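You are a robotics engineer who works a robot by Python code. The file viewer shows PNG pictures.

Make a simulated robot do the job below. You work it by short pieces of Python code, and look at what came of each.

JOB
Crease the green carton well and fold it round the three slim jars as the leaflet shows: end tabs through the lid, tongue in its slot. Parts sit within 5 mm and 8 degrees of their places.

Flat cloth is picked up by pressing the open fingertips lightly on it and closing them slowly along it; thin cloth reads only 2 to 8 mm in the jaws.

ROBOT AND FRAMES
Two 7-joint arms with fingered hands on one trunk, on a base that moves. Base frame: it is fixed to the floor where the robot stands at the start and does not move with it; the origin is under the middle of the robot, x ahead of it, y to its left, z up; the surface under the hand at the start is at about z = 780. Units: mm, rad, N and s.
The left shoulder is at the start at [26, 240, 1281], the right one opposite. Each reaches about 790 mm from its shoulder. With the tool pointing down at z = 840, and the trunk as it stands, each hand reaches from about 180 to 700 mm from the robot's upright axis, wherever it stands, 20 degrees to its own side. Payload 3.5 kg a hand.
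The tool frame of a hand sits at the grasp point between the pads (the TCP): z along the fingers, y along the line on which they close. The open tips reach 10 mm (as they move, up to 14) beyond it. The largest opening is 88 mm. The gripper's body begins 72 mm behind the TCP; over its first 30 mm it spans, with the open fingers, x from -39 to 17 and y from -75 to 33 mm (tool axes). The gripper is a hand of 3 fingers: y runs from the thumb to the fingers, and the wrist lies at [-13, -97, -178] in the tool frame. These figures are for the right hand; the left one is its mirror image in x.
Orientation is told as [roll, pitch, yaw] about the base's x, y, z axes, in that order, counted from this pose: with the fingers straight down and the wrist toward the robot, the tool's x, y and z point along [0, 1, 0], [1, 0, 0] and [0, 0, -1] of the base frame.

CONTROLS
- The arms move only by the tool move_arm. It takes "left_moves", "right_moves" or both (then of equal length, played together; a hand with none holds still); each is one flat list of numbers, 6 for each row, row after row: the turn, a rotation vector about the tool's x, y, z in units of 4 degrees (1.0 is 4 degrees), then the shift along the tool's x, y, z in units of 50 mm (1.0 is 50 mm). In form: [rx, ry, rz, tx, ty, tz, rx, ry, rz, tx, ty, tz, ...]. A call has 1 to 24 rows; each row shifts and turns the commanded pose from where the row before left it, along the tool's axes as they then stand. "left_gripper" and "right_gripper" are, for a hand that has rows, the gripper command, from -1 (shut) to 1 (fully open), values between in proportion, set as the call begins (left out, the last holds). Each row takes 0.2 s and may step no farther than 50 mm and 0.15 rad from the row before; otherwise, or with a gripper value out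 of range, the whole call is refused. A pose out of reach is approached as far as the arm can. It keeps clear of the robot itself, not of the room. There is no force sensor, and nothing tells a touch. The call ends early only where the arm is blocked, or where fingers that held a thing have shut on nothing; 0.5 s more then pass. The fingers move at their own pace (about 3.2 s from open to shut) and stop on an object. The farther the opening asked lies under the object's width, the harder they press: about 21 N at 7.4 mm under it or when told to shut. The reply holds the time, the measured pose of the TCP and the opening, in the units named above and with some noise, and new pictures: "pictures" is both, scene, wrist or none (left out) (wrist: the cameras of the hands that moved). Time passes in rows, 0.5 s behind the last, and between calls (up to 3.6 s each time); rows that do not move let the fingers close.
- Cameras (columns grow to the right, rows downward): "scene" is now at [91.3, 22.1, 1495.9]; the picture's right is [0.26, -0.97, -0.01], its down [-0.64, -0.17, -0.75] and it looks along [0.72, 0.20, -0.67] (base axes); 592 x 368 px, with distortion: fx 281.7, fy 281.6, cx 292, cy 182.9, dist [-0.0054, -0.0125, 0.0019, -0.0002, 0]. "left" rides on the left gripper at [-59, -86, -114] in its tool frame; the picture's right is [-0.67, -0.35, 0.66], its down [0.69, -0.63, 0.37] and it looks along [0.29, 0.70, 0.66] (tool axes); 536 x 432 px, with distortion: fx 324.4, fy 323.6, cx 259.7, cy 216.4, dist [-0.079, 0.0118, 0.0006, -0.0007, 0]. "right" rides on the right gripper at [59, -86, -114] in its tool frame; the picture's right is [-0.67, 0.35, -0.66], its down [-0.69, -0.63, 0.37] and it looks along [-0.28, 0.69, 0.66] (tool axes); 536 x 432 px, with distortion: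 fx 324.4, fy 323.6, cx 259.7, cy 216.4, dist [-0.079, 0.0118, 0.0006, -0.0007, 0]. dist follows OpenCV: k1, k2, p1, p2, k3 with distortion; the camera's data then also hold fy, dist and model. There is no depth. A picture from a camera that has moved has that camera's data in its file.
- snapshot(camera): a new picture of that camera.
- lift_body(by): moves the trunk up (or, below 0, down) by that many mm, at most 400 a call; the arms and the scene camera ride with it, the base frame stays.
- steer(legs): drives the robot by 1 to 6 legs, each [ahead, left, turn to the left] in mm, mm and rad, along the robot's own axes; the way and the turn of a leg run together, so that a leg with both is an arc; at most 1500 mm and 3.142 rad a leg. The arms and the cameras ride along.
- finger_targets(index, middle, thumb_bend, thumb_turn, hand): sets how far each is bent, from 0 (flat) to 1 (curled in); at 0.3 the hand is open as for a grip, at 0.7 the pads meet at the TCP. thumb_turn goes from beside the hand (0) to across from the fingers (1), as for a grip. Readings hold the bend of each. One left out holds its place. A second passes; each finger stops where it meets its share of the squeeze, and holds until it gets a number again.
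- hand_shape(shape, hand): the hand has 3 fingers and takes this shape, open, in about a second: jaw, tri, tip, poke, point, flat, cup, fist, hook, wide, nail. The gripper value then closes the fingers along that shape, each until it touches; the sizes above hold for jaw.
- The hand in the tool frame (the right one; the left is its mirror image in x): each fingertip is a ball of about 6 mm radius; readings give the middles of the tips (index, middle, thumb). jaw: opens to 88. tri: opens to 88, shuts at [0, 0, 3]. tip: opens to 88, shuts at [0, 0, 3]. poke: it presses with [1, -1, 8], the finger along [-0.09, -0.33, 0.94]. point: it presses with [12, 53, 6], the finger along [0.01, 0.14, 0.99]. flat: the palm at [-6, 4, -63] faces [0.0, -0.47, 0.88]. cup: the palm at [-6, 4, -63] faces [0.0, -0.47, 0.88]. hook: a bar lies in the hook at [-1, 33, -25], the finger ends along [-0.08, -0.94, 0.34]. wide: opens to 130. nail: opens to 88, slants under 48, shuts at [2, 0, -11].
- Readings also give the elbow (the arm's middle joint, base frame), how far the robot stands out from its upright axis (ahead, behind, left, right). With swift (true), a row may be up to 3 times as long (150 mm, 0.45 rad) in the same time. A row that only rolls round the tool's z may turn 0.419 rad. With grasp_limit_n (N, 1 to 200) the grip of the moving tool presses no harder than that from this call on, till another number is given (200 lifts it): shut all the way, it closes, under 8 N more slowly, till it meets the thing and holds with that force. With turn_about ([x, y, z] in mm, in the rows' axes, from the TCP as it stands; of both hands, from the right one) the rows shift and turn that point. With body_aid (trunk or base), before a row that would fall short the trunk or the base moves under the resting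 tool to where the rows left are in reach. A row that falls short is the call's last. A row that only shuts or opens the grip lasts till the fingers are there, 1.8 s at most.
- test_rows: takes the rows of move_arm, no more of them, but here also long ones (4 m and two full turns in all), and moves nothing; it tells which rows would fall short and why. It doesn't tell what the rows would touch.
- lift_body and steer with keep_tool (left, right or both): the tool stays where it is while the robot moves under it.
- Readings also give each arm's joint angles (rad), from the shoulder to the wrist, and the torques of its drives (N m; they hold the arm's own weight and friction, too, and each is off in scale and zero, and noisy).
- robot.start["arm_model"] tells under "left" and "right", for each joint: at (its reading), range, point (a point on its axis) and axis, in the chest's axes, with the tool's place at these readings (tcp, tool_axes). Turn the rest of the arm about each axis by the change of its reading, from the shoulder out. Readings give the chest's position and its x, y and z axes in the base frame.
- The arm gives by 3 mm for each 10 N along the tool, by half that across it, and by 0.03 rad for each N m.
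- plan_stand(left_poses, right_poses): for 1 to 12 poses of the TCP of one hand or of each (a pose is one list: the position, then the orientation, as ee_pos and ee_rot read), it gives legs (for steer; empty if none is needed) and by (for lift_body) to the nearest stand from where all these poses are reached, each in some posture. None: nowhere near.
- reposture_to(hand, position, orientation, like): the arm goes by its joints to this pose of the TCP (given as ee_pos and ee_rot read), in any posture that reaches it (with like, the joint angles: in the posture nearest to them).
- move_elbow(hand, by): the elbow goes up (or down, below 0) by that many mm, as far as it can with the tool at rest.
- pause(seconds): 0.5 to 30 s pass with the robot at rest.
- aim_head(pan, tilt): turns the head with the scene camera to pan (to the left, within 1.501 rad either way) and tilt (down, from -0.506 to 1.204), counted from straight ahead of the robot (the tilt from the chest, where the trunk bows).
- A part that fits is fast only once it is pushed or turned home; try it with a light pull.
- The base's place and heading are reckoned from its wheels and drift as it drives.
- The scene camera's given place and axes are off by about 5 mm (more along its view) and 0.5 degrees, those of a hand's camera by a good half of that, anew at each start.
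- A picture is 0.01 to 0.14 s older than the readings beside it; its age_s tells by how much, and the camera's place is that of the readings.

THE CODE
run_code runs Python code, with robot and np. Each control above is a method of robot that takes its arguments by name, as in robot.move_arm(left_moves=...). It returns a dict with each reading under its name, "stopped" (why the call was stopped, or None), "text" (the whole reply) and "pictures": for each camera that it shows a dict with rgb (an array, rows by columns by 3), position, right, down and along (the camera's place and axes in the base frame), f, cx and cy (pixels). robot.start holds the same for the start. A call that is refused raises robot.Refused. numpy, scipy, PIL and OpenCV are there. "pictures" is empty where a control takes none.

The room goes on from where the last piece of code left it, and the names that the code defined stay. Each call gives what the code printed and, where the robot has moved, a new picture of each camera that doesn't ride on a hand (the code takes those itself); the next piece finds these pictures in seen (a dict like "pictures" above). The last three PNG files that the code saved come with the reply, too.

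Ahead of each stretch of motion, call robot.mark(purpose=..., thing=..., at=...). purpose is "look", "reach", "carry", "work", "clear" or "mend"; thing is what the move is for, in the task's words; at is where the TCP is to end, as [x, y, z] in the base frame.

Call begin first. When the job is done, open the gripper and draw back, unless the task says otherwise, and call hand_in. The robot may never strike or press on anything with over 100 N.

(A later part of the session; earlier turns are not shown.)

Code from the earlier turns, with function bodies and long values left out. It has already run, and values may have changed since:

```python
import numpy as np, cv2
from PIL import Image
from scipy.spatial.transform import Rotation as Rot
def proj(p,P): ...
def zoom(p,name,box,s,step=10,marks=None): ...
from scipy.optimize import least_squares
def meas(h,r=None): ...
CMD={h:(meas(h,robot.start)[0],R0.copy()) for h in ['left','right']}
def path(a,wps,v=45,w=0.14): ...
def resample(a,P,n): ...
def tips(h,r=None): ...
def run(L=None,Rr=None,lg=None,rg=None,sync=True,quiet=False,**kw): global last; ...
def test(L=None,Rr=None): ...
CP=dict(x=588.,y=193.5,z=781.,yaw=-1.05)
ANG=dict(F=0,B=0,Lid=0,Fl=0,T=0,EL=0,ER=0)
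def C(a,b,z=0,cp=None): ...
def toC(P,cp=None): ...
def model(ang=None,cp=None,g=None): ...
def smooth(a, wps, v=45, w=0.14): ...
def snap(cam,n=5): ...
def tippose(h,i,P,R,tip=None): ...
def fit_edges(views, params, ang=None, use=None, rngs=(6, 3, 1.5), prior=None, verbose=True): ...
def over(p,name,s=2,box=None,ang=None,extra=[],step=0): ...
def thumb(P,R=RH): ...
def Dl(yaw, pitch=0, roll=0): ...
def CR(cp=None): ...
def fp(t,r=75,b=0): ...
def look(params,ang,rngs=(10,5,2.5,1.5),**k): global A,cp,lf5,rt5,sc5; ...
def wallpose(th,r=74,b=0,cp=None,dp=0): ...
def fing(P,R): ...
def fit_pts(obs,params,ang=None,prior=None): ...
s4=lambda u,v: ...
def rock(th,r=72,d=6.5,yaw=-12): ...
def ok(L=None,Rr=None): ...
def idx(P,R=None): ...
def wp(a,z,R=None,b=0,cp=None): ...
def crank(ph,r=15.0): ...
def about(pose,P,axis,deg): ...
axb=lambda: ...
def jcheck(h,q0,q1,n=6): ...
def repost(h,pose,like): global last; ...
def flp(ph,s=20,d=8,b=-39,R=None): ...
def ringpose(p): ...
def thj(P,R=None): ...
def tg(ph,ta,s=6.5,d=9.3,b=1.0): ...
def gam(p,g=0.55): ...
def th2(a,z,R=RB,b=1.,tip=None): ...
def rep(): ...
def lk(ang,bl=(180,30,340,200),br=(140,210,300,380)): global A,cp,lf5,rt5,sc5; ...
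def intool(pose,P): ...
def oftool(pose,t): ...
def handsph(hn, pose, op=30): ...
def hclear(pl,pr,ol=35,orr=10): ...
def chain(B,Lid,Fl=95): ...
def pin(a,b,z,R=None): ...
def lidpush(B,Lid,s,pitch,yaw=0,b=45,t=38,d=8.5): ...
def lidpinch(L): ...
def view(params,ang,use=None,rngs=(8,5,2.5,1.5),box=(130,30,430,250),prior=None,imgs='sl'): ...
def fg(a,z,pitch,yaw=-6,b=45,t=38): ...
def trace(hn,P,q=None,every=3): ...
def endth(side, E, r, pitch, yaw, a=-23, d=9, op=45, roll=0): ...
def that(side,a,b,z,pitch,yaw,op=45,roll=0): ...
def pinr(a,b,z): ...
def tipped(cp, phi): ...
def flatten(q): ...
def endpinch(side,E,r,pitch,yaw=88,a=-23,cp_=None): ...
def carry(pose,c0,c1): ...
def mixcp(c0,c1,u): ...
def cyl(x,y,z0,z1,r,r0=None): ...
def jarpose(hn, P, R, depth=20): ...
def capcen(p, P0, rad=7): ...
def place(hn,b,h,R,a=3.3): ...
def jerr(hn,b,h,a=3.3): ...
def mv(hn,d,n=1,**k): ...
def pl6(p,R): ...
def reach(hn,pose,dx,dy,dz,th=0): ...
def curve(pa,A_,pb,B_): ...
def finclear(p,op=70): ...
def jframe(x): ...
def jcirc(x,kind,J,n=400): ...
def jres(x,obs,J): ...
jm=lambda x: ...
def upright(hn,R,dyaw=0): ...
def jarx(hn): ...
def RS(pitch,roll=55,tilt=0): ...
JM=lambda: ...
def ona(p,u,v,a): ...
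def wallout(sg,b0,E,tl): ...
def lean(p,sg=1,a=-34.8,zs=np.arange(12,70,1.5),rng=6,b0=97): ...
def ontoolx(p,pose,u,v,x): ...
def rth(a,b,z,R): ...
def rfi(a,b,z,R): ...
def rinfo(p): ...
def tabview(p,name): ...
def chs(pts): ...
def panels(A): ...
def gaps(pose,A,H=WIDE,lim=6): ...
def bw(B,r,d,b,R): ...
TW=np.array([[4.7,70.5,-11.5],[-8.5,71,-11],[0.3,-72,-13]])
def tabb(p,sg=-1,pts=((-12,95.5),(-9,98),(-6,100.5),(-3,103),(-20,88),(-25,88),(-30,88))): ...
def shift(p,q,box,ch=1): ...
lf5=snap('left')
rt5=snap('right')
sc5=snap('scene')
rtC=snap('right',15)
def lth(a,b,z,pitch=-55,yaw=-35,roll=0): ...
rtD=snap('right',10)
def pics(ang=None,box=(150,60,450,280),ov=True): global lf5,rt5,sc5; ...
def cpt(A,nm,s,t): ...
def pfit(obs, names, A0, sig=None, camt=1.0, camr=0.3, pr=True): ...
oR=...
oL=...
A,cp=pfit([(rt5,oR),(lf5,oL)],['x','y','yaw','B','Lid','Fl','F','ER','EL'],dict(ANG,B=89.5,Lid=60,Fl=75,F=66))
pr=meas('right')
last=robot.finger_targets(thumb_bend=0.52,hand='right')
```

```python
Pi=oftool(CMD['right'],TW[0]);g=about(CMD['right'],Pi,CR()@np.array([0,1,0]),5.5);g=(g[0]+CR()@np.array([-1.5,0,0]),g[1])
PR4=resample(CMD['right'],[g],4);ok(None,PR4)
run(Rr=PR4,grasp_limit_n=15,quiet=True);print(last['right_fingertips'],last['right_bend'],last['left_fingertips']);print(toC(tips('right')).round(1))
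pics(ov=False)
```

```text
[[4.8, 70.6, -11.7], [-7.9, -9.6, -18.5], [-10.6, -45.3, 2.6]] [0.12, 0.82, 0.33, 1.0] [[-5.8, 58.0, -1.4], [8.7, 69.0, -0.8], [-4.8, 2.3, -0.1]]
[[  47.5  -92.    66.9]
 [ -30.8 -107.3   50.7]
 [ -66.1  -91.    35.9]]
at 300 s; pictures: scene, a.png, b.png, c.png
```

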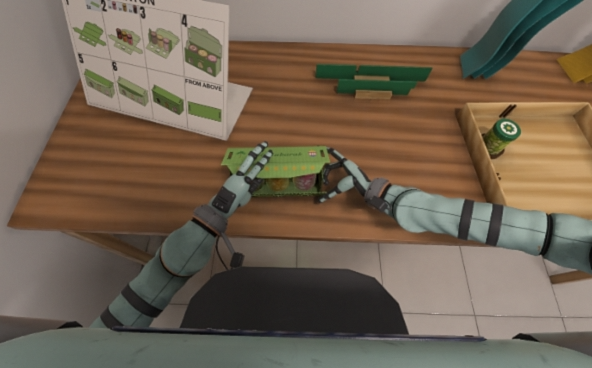

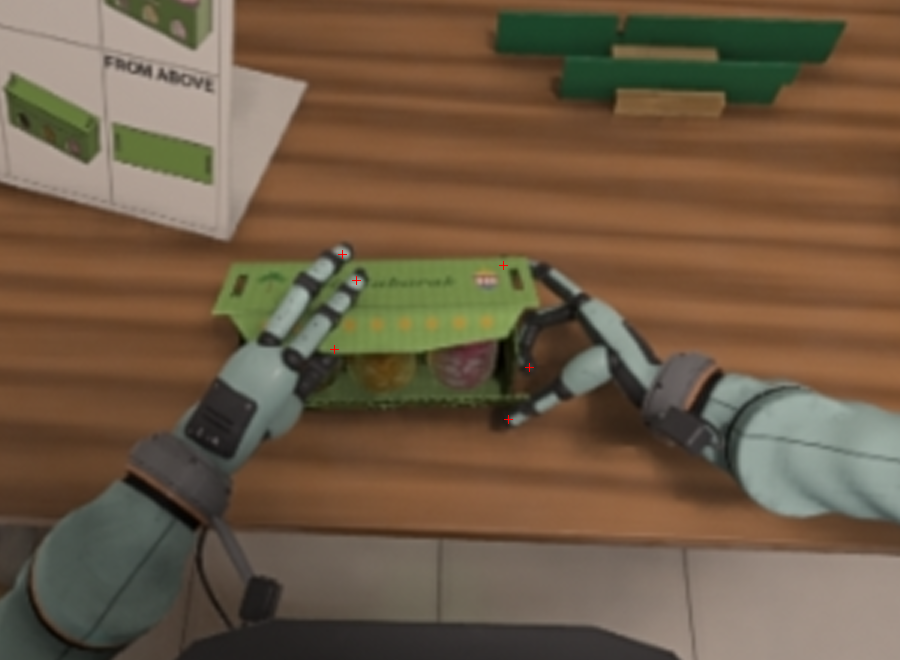

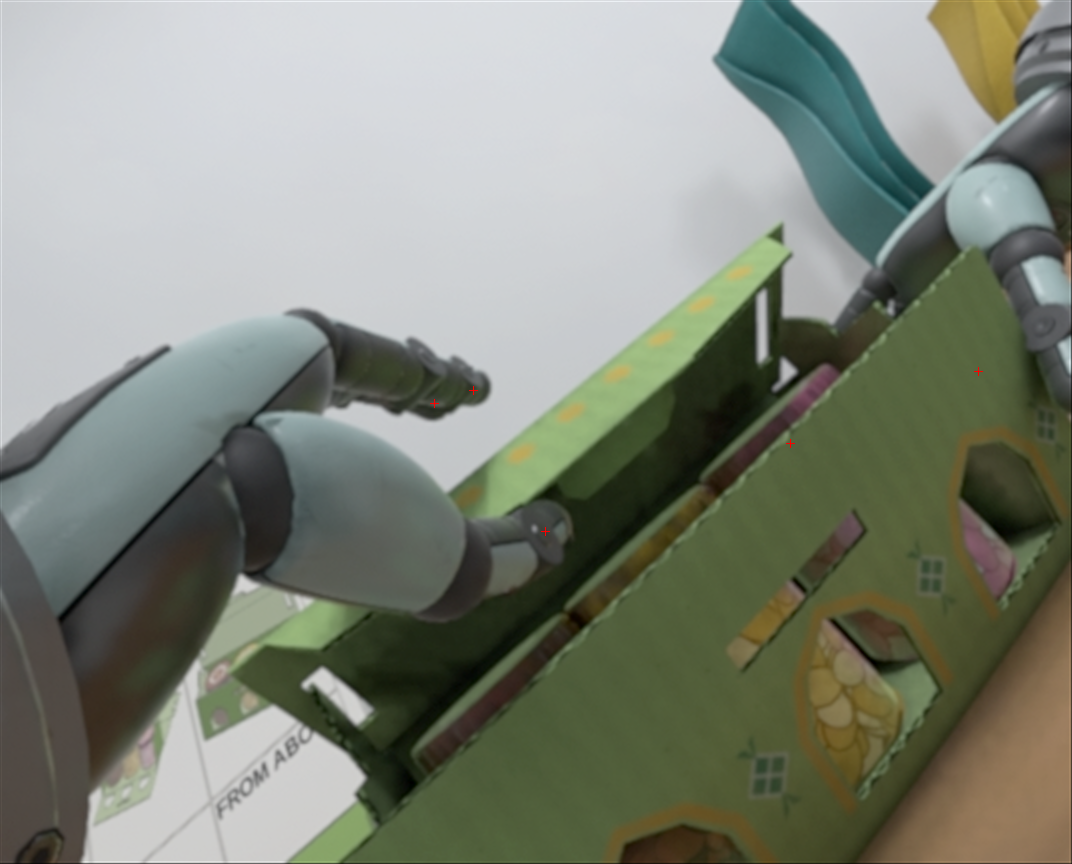

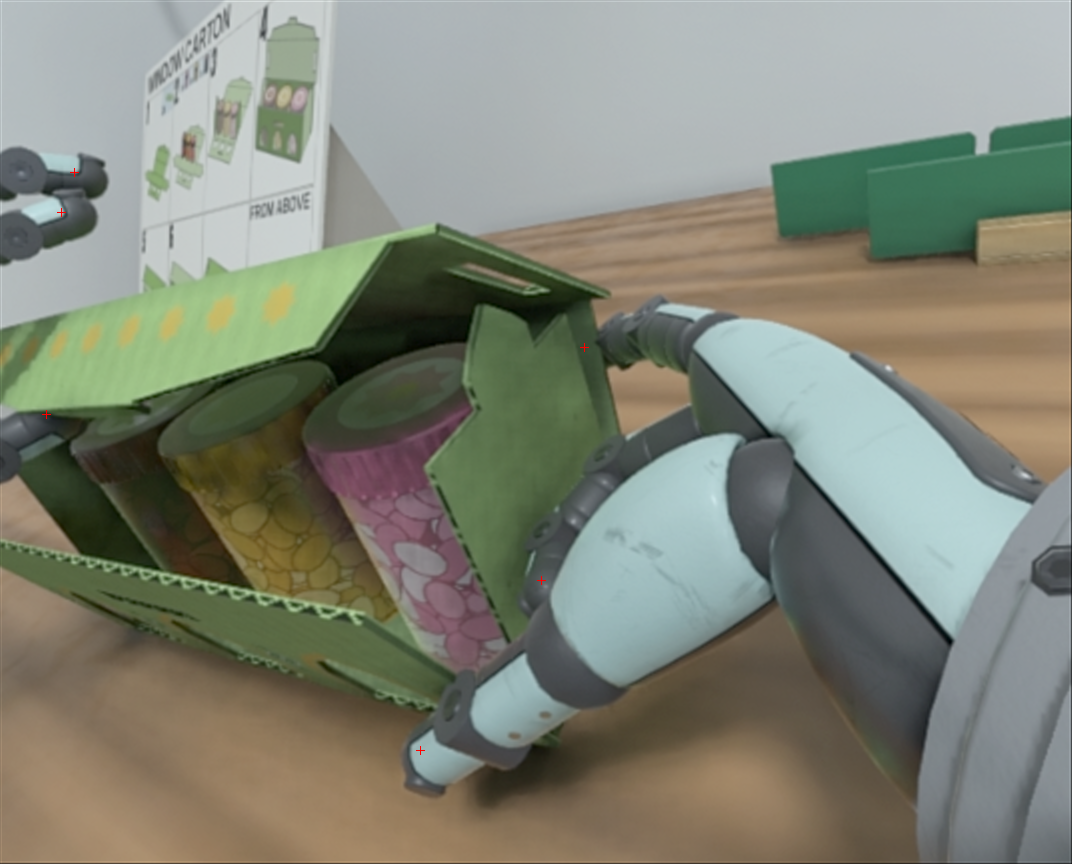

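```python
rtE=rt5;lfE=lf5;scE=sc5
last=robot.finger_targets(thumb_bend=0.55,hand='right');print(last['stopped'],last['right_fingertips'],last['right_bend'],last['left_fingertips'],last['time_s'])
print(toC(tips('right')).round(1))
pics(ov=False)
```

```text
None [[4.8, 70.6, -11.7], [-7.9, -9.6, -18.5], [-2.7, -19.7, 1.1]] [0.12, 0.82, 0.55, 1.0] [[-5.8, 58.0, -1.4], [8.7, 69.0, -0.8], [-4.8, 2.3, -0.1]] 301.7
[[  47.3  -91.7   66.7]
 [ -31.  -107.    50.5]
 [ -41.7  -87.5   45.9]]
at 302 s; pictures: scene, a.png, b.png, c.png
```

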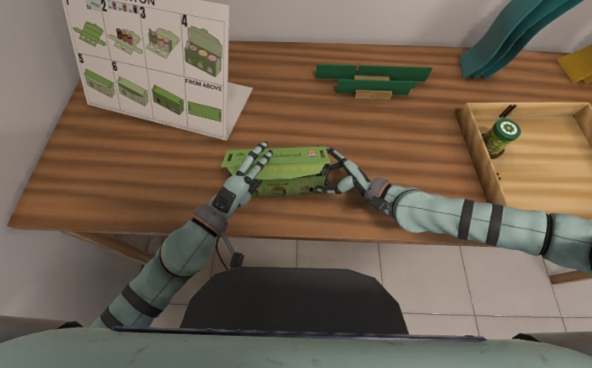

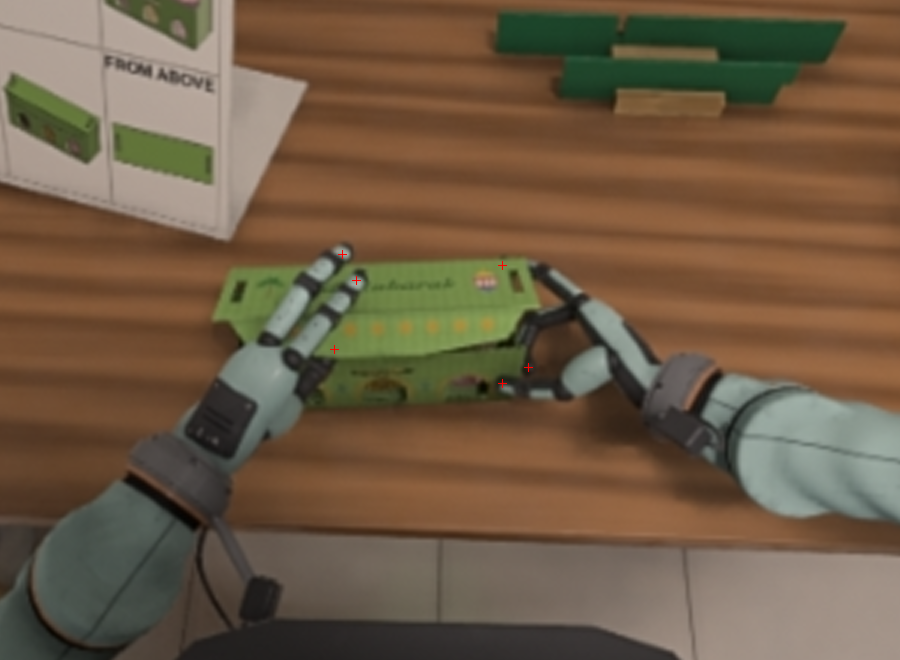

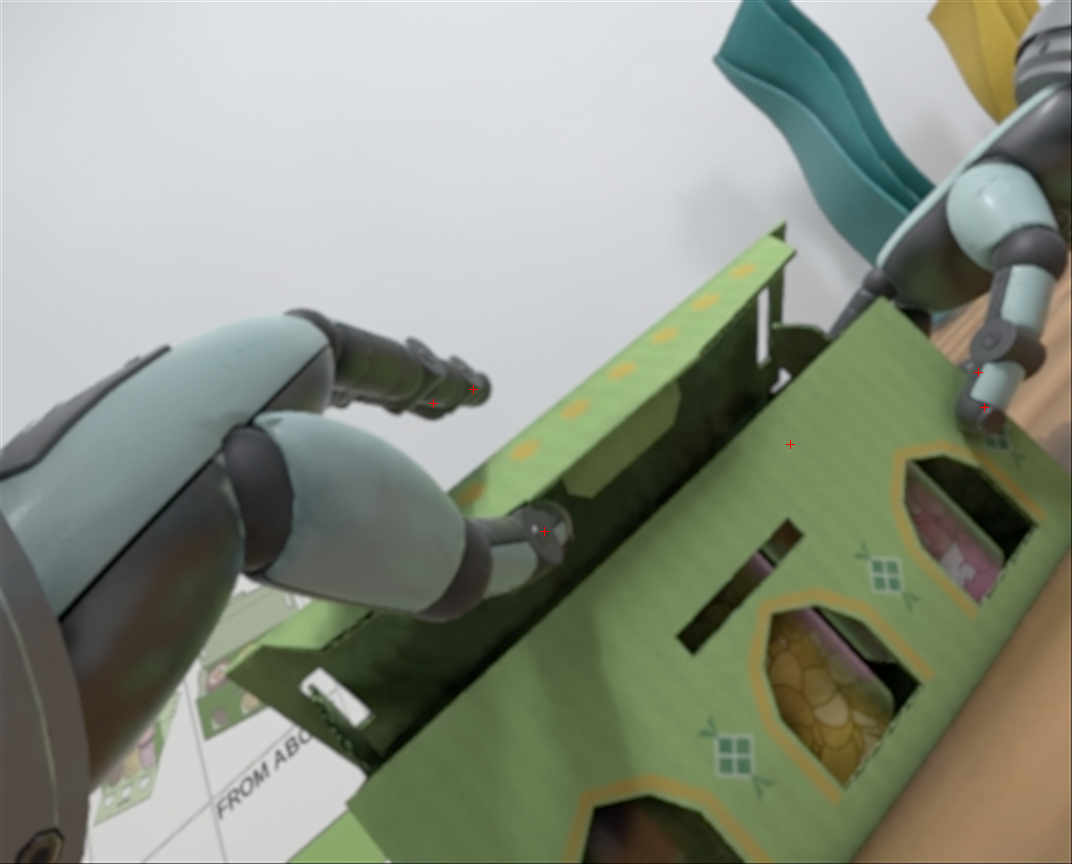

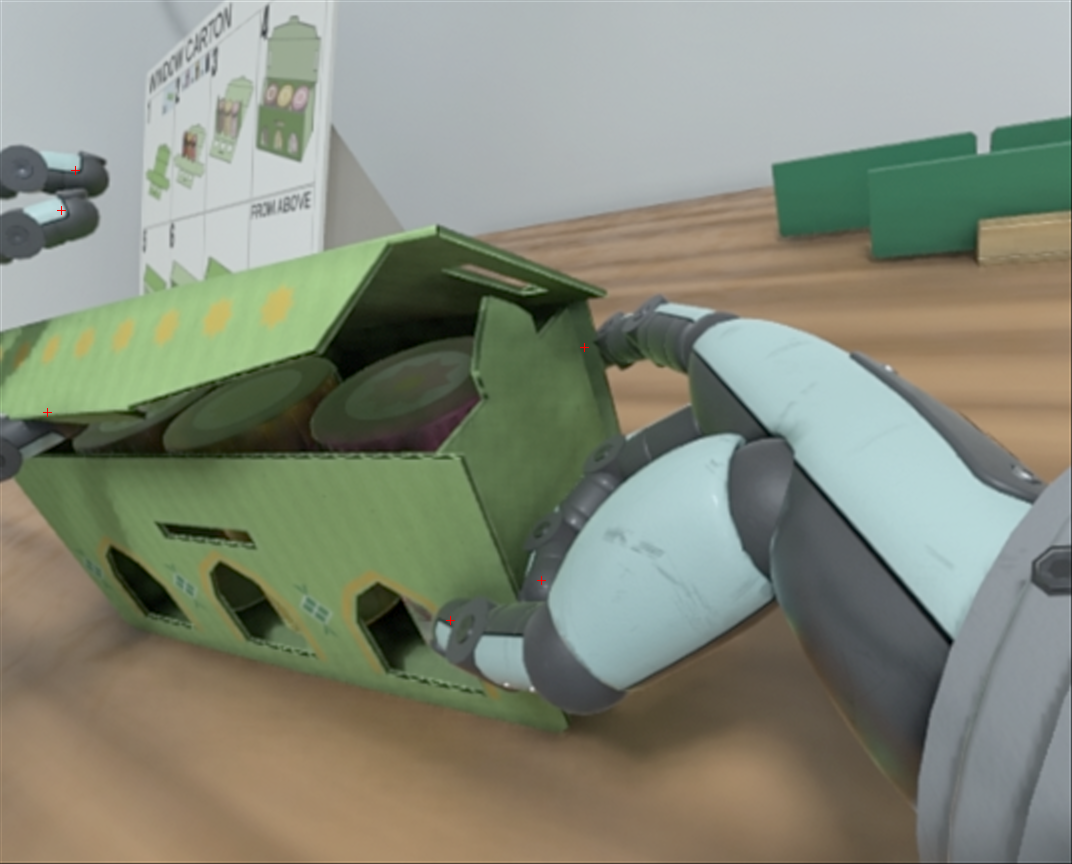

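```python
lf5=snap('left',12);rt5=snap('right',12);sc5=snap('scene',12)
zoom(gam(rt5,.55),'a.png',(145,100,320,240),7,10,None)
Image.fromarray(np.hstack([zoom(gam(lf5,.5),None,(105,305,205,415),6,10,None),zoom(gam(lf5,.5),None,(355,100,455,210),6,10,None)])).save('b.png')
zoom(gam(lf5,.5),'c.png',(225,170,360,300),7,10,None)
```

```text
at 302 s; pictures: a.png, b.png, c.png
```

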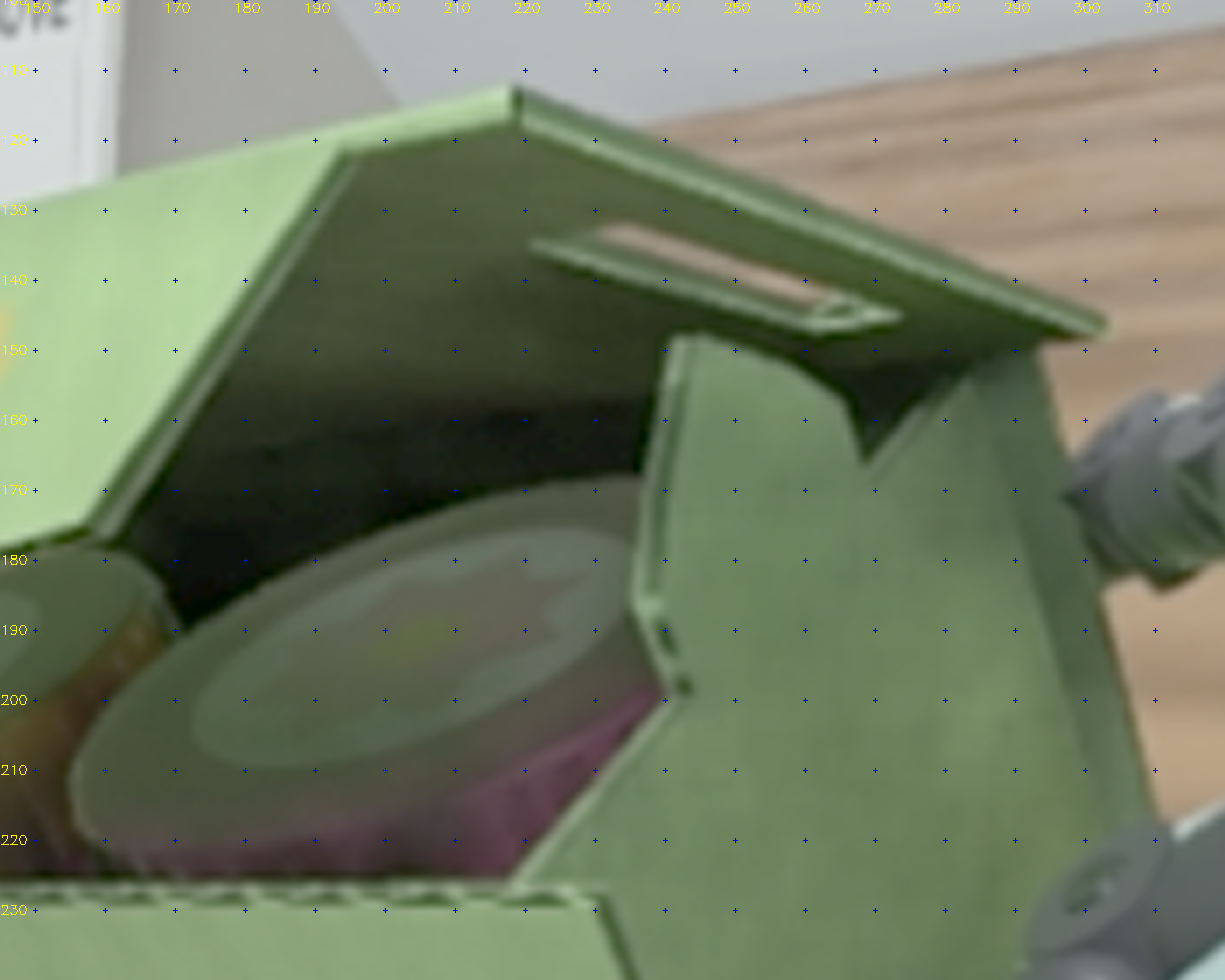

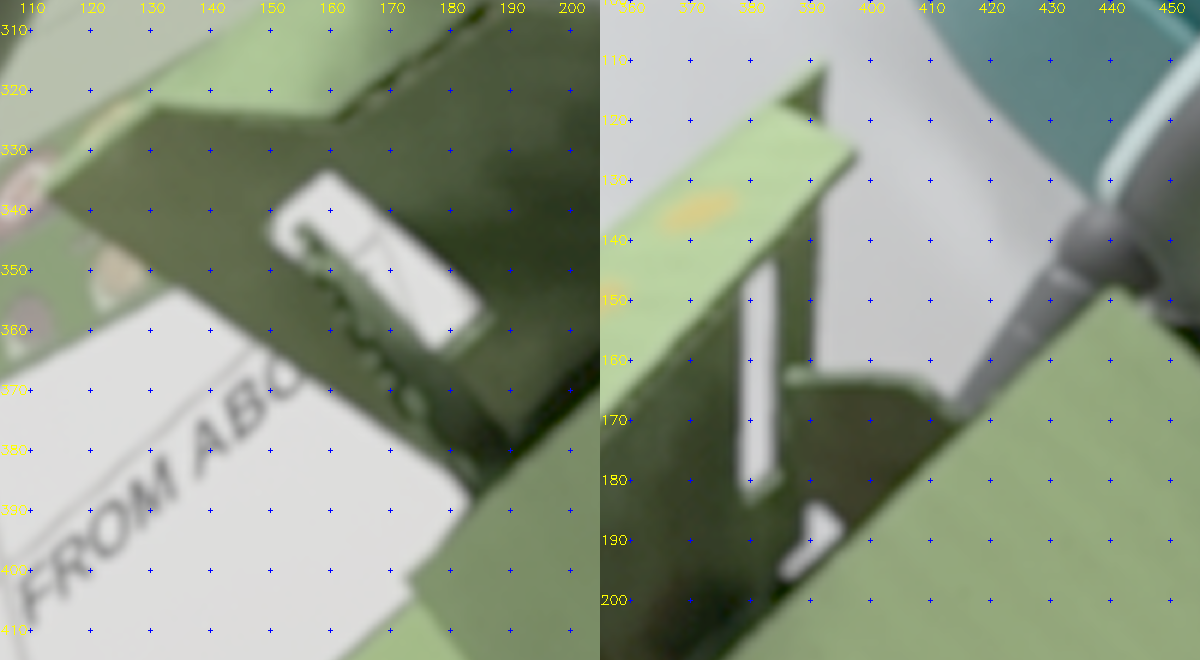

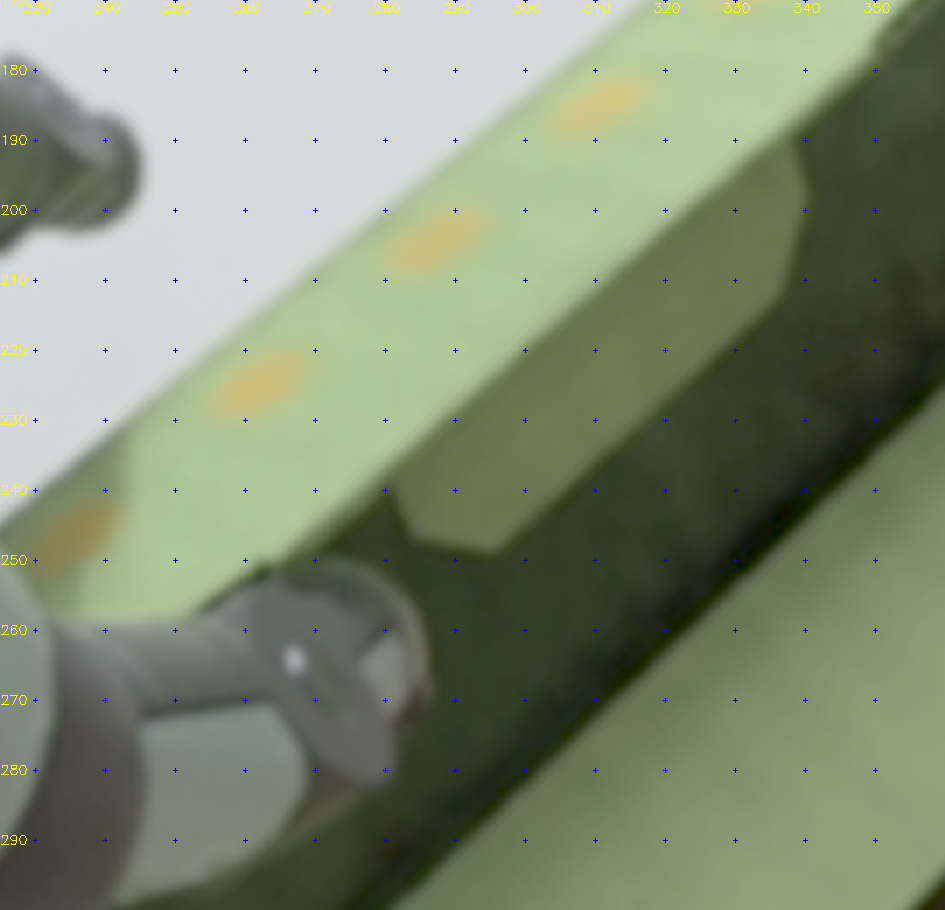

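```python
oR=[('Lid',74.6,-108,218.5,115),('Lid',0,-108,302.5,147),('Lid',54.5,-92.2,221,134.5),('Lid',54.5,-99.4,235,131),('Lid',19.6,-99.4,273.5,144.5),('Lid',19.6,-92.2,261.5,146.5),('ER',106,0,243,148.5),('ER',88,-34.8,219.5,226),('ER',88,14.3,268,166),('ER',88,-14.3,242.5,199.5),('F',87,-101.4,231,228),('Fl',0,-97,195,122),('Fl',20,-86,159,176),('B',87.6,-101.4,292.5,149.5),('F',0,-101.4,283,364),('F',63,-22.4,124,266),('F',63,22.4,78,261)]
oL=[('Lid',74.6,108,112.5,336.5),('Lid',74.6,-108,392.5,111),('F',87,-101.4,441,147.5),('F',87,101.4,173,401.5),('ER',106,0,386,163),('F',63,22.4,338,318),('F',56.5,22.4,346.5,327),('F',63,-22.4,394.5,259),('F',56.5,-22.4,402,267.5),('EL',114,0,155,342),('Lid',54.5,99.4,148,342),('Lid',54.5,92.2,159.5,333),('Lid',19.6,99.4,177.5,364.5),('Lid',19.6,92.2,186.5,356.5),('Fl',20,86,160.5,325),('Fl',20,-86,398,125.5),('T',11,14.5,295.5,249),('T',11,-14.5,336.5,212),('T',0,20,280,238),('T',0,-20,337.5,189)]
A,cp=pfit([(rt5,oR),(lf5,oL)],['x','y','yaw','B','Lid','Fl','F','ER','EL','T'],dict(ANG,B=89.5,Lid=60,Fl=75,F=90))
CP.update(cp);ANG.update(A)
print(toC(tips('right')).round(1),toC(tips('left')).round(1))
for nm,s_,t_ in (('ER',106,0),('EL',114,0),('Lid',0,0),('Lid',74.6,0),('Fl',27,38),('T',0,0),('T',11,0),('F',87,0)): print(nm,s_,cpt(A,nm,s_,t_).round(1),np.linalg.norm((cpt(A,nm,s_,t_)-cpt(A,'Lid',0,0))[[0,2]]).round(1))
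```

```text
{'x': (544.42, 0.84), 'y': (237.41, 0.89), 'yaw': (2.9, 0.22), 'B': (89.2, 0.32), 'Lid': (59.15, 0.44), 'Fl': (69.64, 0.87), 'F': (89.84, 0.33), 'ER': (90.23, 0.21), 'EL': (89.07, 0.28), 'T': (96.24, 2.82)} 
res [[2.3, 0.8], [1.3, 1.2], [-2.2, -0.9], [-1.8, -0.0], [-0.7, -0.0], [-1.3, -0.2], [0.4, -1.8], [-0.7, -1.1], [-0.8, 2.7], [-0.5, -1.6], [-1.8, 1.4], [0.7, -0.7], [1.5, -0.8], [-0.0, 0.2], [3.0, 1.8], [0.5, -1.0], [-0.0, -0.6], [-0.1, 1.0], [0.0, 0.2], [-0.3, 1.1], [-0.7, -1.1], [0.5, -2.2], [-1.2, -0.0], [-0.3, 1.3], [-1.1, -0.4], [0.3, 0.3], [1.1, 1.2], [0.3, -0.0], [-0.0, -0.4], [-0.2, 0.4], [0.4, -0.0], [-0.6, 0.9], [0.5, 0.2], [1.5, -2.1], [-0.3, -0.0], [0.8, -0.4], [-0.1, 0.0]] 
cam [ 0.4 -0.6  2.9  0.1 -0.  -0.1 -0.6  0.5 -0.6 -0.1  0.1 -0.1]
[[  43.8  -93.5   66.7]
 [ -34.9 -107.5   50.5]
 [ -45.2  -87.9   45.9]] [[-16.9  11.5 149.1]
 [ -3.   19.5 157.7]
 [-41.8  30.  102.8]]
ER 106 [  0.  -95.9 106. ] 41.7
EL 114 [  0.   98.1 114. ] 45.8
Lid 0 [37.4  0.  87.6] 0.0
Lid 74.6 [-26.1   0.  126.7] 74.6
Fl 27 [-47.4  38.  110.1] 87.7
T 0 [-48.9   0.  108.9] 88.9
T 11 [-41.3   0.  101. ] 79.8
F 87 [-36.4   0.   87. ] 73.9
at 302 s; pictures: none, as the robot has not moved
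```

```python
TL=np.array(last['left_fingertips'][2])
c0=toC(oftool(CMD['left'],TL));m0=toC(tips('left')[2]);off=c0-m0;print(c0.round(1),off.round(1))
Rl=CMD['left'][1]
def lt(a,b,z,R=None): return tippose('left',2,C(a+off[0],b+off[1],z+off[2]),Rl if R is None else R,TL)
PL3=smooth(CMD['left'],[lt(-45.5,31,95),lt(-46.5,31.5,87),lt(-47,32,79)],v=4)
ok(PL3)
robot.mark(purpose='work',thing='lid of the green carton over the end tabs',at=list(map(float,PL3[-1][0])))
run(L=PL3,grasp_limit_n=20,quiet=True);print(last['left_fingertips'],last['right_fingertips']);print(toC(tips('left')).round(1),toC(tips('right')).round(1))
pics(ov=False)
```

```text
[-39.5  30.9 102.9] [2.4 0.9 0.1]
[[-7.0, 63.0, -5.3], [8.7, 69.0, -0.8], [-5.4, -2.5, -1.3]] [[4.8, 70.6, -11.7], [-7.9, -9.6, -18.5], [-2.1, -18.8, 1.6]]
[[-22.2  13.6 131.1]
 [ -7.4  22.5 133.4]
 [-49.6  34.7  75.3]] [[  43.8  -93.4   67. ]
 [ -34.8 -107.4   50.8]
 [ -44.3  -87.    46.6]]
at 304 s; pictures: scene, a.png, b.png, c.png
```

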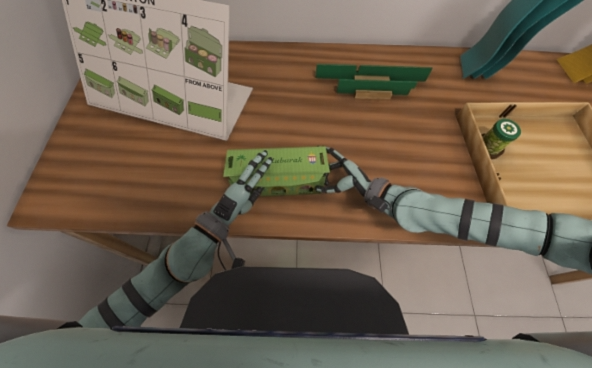

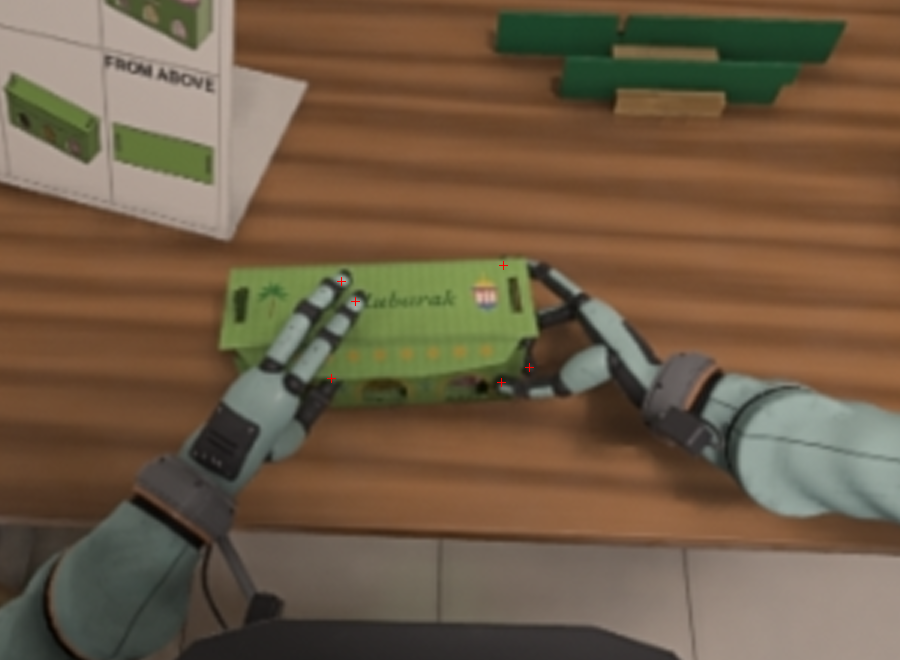

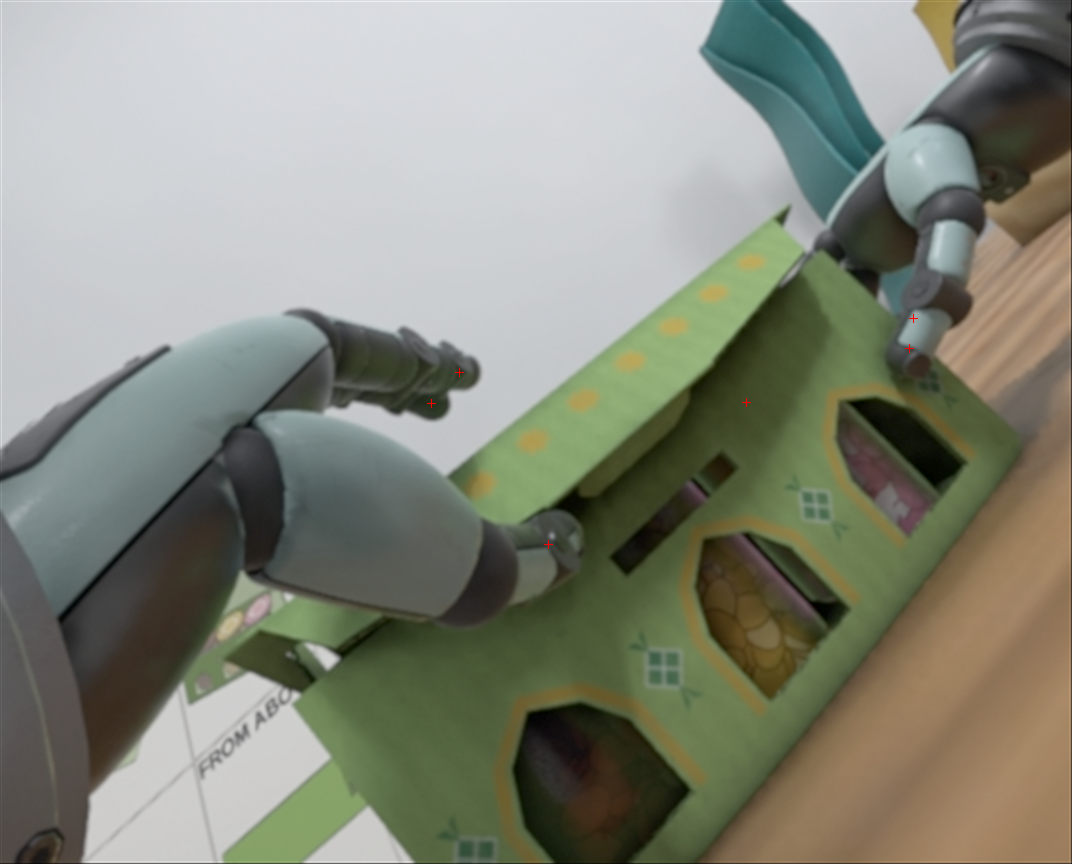

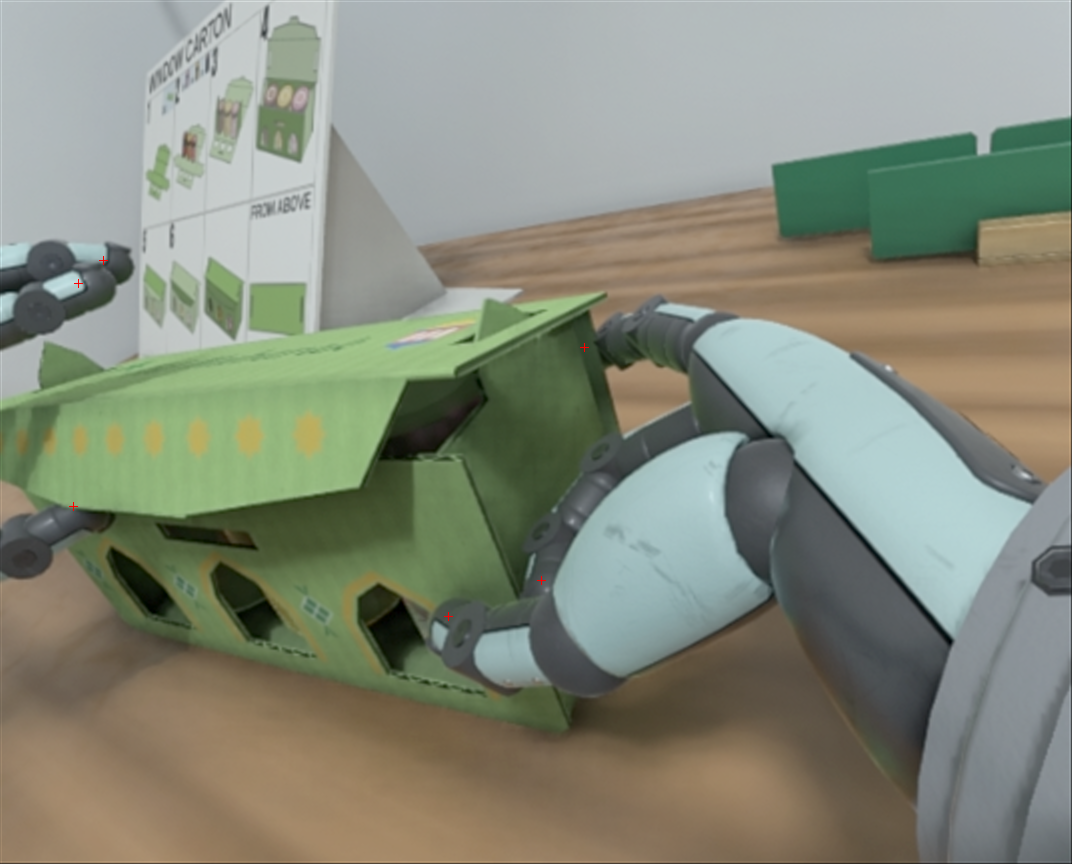

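```python
TM=np.array(last['left_fingertips'][1]);TL=np.array([-5,1,-1.])
Rp=Dl(CP['yaw']-40,-28,0)
def lm(a,b,z,R=None): return tippose('left',1,C(a+off[0],b+off[1],z+off[2]),Rp if R is None else R,TM)
PL4=smooth(CMD['left'],[lt(-54,33,72)],v=5)
PL4+=smooth(PL4[-1],[lt(-68,30,73,Dl(CP['yaw']-37,-45,0)),lm(-20,-8,112)],v=14,w=.11)
PL4+=path(PL4[-1],[lm(-20,-8,96)],v=4.1)
for p in PL4: print(toC(oftool(p,TL)).round(),toC(oftool(p,TM)).round(),oftool(p,[-59,-86,-114]).round())
trace('left',PL4,every=2);test(L=PL4)
```

```text
[-49.  34.  75.] [ -9.  22. 131.] [345. 299. 850.]
[-52.  34.  72.] [-12.  22. 128.] [342. 299. 846.]
[-61.  33.  72.] [-17.  17. 124.] [334. 300. 860.]
[-66.  31.  73.] [-19.  12. 121.] [330. 299. 874.]
[-69.  28.  75.] [-19.   6. 117.] [329. 298. 889.]
[-72.  25.  77.] [-19.  -0. 114.] [331. 294. 904.]
[-72.  21.  80.] [-18.  -7. 112.] [335. 290. 920.]
[-72.  21.  76.] [-18.  -7. 108.] [335. 290. 916.]
[-72.  21.  72.] [-18.  -7. 104.] [335. 290. 912.]
[-72.  21.  68.] [-18.  -7. 100.] [335. 290. 908.]
[-72.  21.  64.] [-18.  -7.  96.] [335. 290. 904.]
0 [-0.15  0.56 -0.72  1.98 -1.87 -0.33  2.3 ] 0.0 0.04
2 [-0.12  0.63 -0.78  2.06 -1.36 -0.35  1.84] 0.0 0.52
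4 [ 0.1   0.8  -1.    2.2  -0.63 -0.66  1.47] 0.0 0.3
6 [ 0.3   0.85 -1.1   2.29 -0.15 -0.91  1.33] 0.0 0.23
8 [ 0.29  0.84 -1.11  2.26 -0.18 -0.88  1.33] 0.0 0.01
10 [ 0.28  0.83 -1.11  2.24 -0.21 -0.86  1.33] 0.0 0.01
every row is in reach
left fingertips at the last pose, as now bent (base frame): [[511.0, 221.0, 878.0], [526.0, 229.0, 877.0], [467.0, 255.0, 843.0]]
at 304 s; pictures: scene
```

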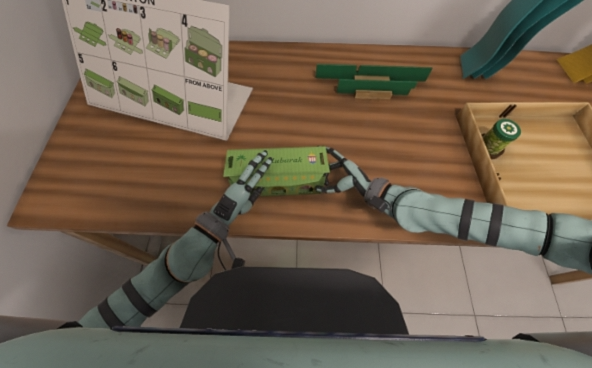

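```python
PL4=smooth(CMD['left'],[lt(-54,33,72)],v=5)
PL4+=smooth(PL4[-1],[lt(-63,30,73,Dl(CP['yaw']-37,-45,0)),lm(-14,-8,113)],v=14,w=.11)
PL4+=path(PL4[-1],[lm(-14,-8,95.5)],v=3.6)
ok(PL4)
robot.mark(purpose='work',thing='lid of the green carton',at=list(map(float,PL4[-1][0])))
r0=last
run(L=PL4);print(last['left_fingertips'],last['right_fingertips']);print(toC(tips('left')).round(1),toC(tips('right')).round(1))
pics(ov=False)
```

```text
left pos [478.  258.8 844. ] err [-1.65 -0.5   0.69] rpy [  0.  -28.2 -36.7] rerr 0.42 open 47.6 
   q [0.208, 0.791, -1.023, 2.236, -0.161, -0.827, 1.213] tau [6.52, 3.37, 1.76, 3.49, -0.03, 0.07, -0.03] elbow [239.8, 635.2, 979.4]
[[-6.8, 65.4, -6.0], [9.1, 69.0, -2.3], [-5.0, 2.5, -1.7]] [[4.8, 70.6, -11.7], [-7.9, -9.6, -18.5], [-3.9, -18.0, 4.1]]
[[-27.4 -15.5  99.4]
 [-13.4  -6.4  97.8]
 [-67.4  20.   65.9]] [[  43.9  -93.9   67.1]
 [ -34.6 -107.9   50.5]
 [ -43.   -86.    43.6]]
at 307 s; pictures: scene, a.png, b.png, c.png
```

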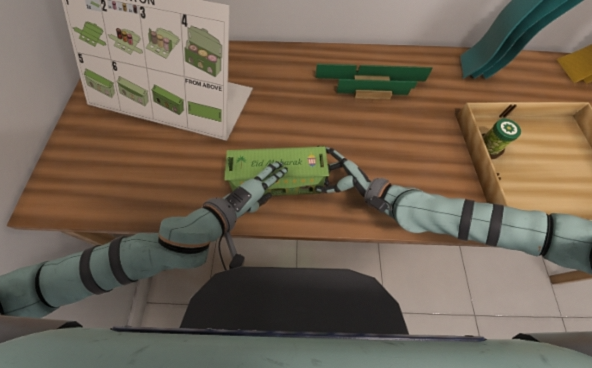

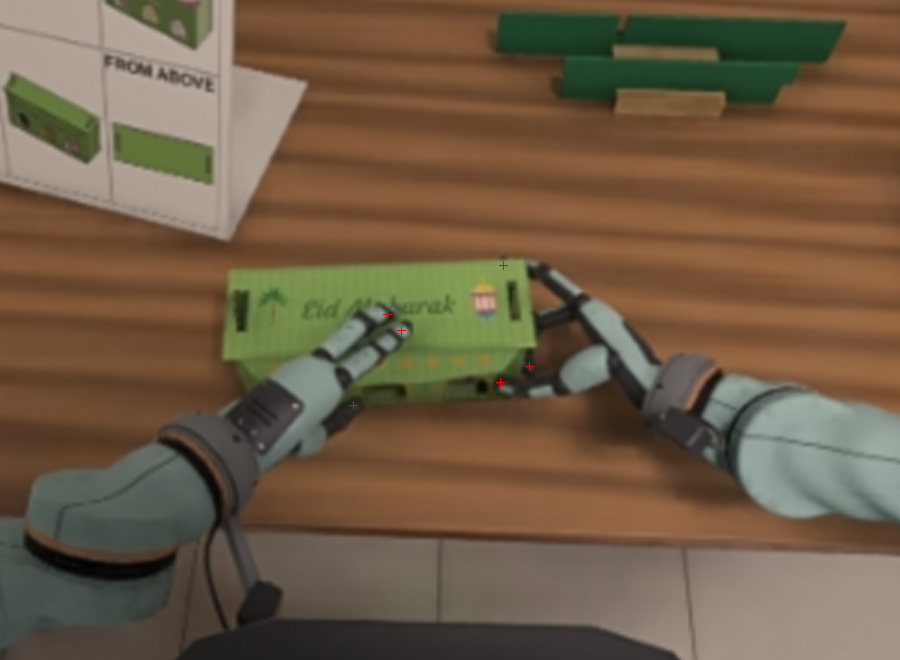

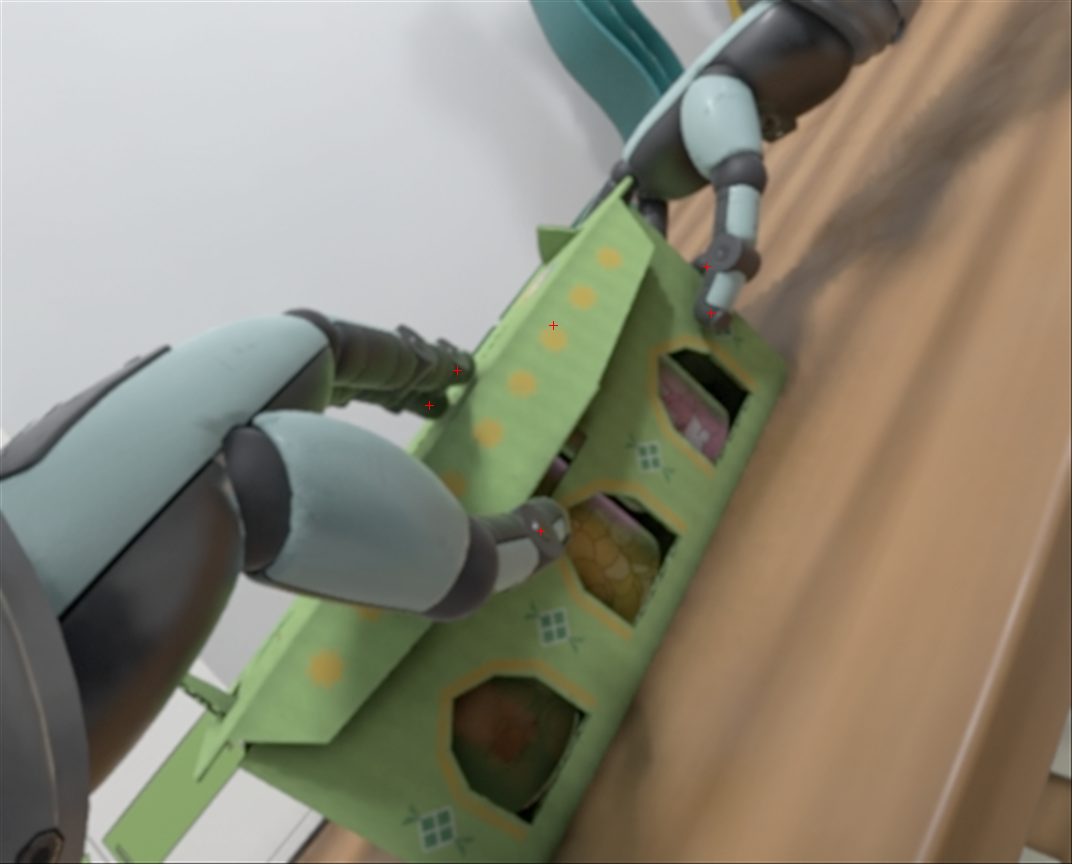

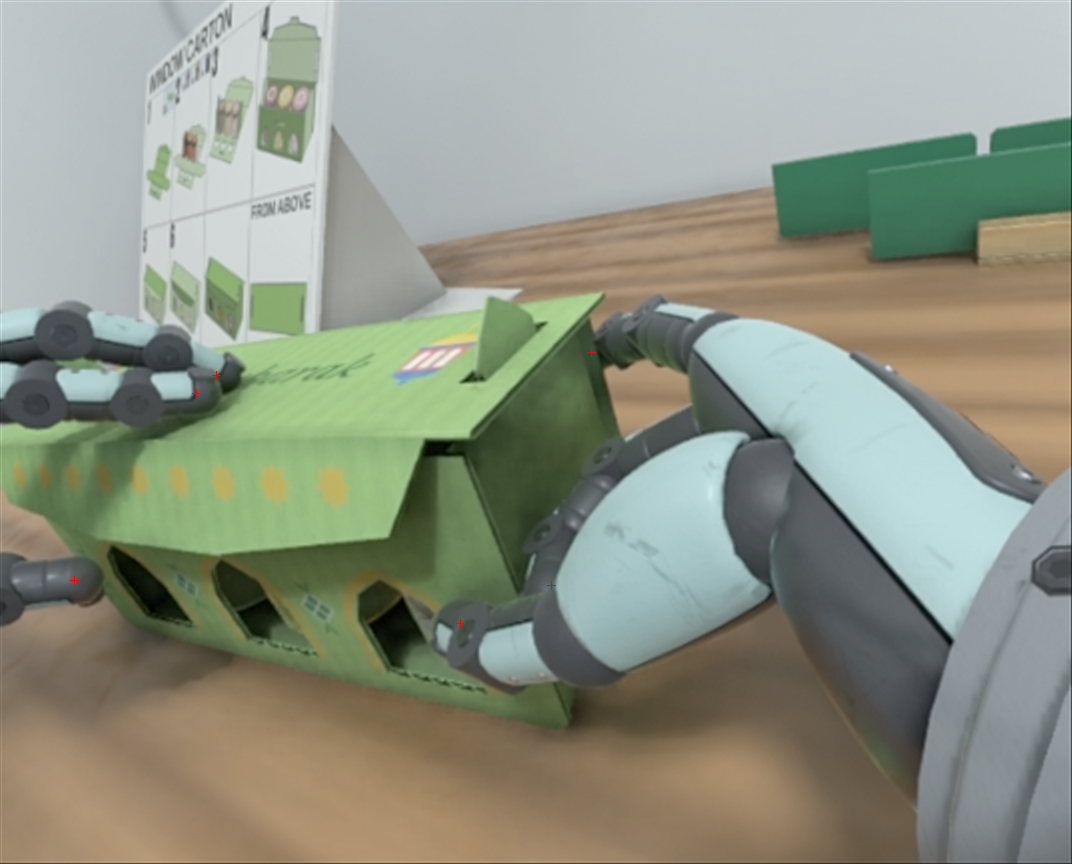

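```python
lf5=snap('left',12);rt5=snap('right',12)
zoom(gam(lf5,.55),'a.png',(235,175,325,275),10,10,None)
zoom(gam(rt5,.55),'b.png',(170,195,260,280),10,10,None)
oR=[('Lid',74.6,-108,235.5,218.5),('Lid',0,-108,302,147),('ER',106,0,244.5,148.5),('F',87,-101.4,232,228),('Fl',0,-97,212,220),('Fl',20,-86,195.5,269),('F',0,-101.4,283.5,364),('Fl',29,-20,112,276)]
oL=[('Lid',74.6,108,98,390),('Lid',74.6,-108,316,89.5),('F',87,101.4,120.5,384),('ER',106,0,269,113),('Fl',20,86,165,372),('Fl',20,-86,326.5,123),('F',0,-101.4,393,182)]
A,cp=pfit([(rt5,oR),(lf5,oL)],['x','y','yaw','B','Lid','Fl','F','ER'],dict(ANG,B=89.5,Lid=88,Fl=72,F=90))
for nm,s_,t_ in (('Lid',0,0),('Lid',74.6,0),('T',0,0),('T',11,0),('F',63,0)): print(nm,s_,cpt(A,nm,s_,t_).round(1))
```

```text
{'x': (545.13, 1.1), 'y': (238.87, 0.95), 'yaw': (2.45, 0.38), 'B': (90.23, 0.39), 'Lid': (85.67, 0.53), 'Fl': (75.16, 1.63), 'F': (90.64, 0.47), 'ER': (90.14, 0.31)} 
res [[0.0, 1.2], [0.9, 3.1], [-0.7, -0.7], [-1.5, -0.3], [-0.3, 0.1], [3.8, -1.9], [2.5, -0.3], [-4.7, -1.5], [1.4, 1.2], [-0.7, -0.4], [-1.2, -1.9], [-1.3, -2.2], [-0.7, 0.3], [-0.1, 2.2], [2.2, 1.2]] 
cam [ 0.3 -1.5  1.3  0.4  0.1  0.1 -0.4  1.4  0.3  0.3 -0.1  0. ]
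Lid 0 [35.8  0.  87.6]
Lid 74.6 [-38.6   0.   92.9]
T 0 [-48.    0.   65.5]
T 11 [-37.2   0.   63.1]
F 63 [-35.5   0.   63. ]
at 307 s; pictures: a.png, b.png
```

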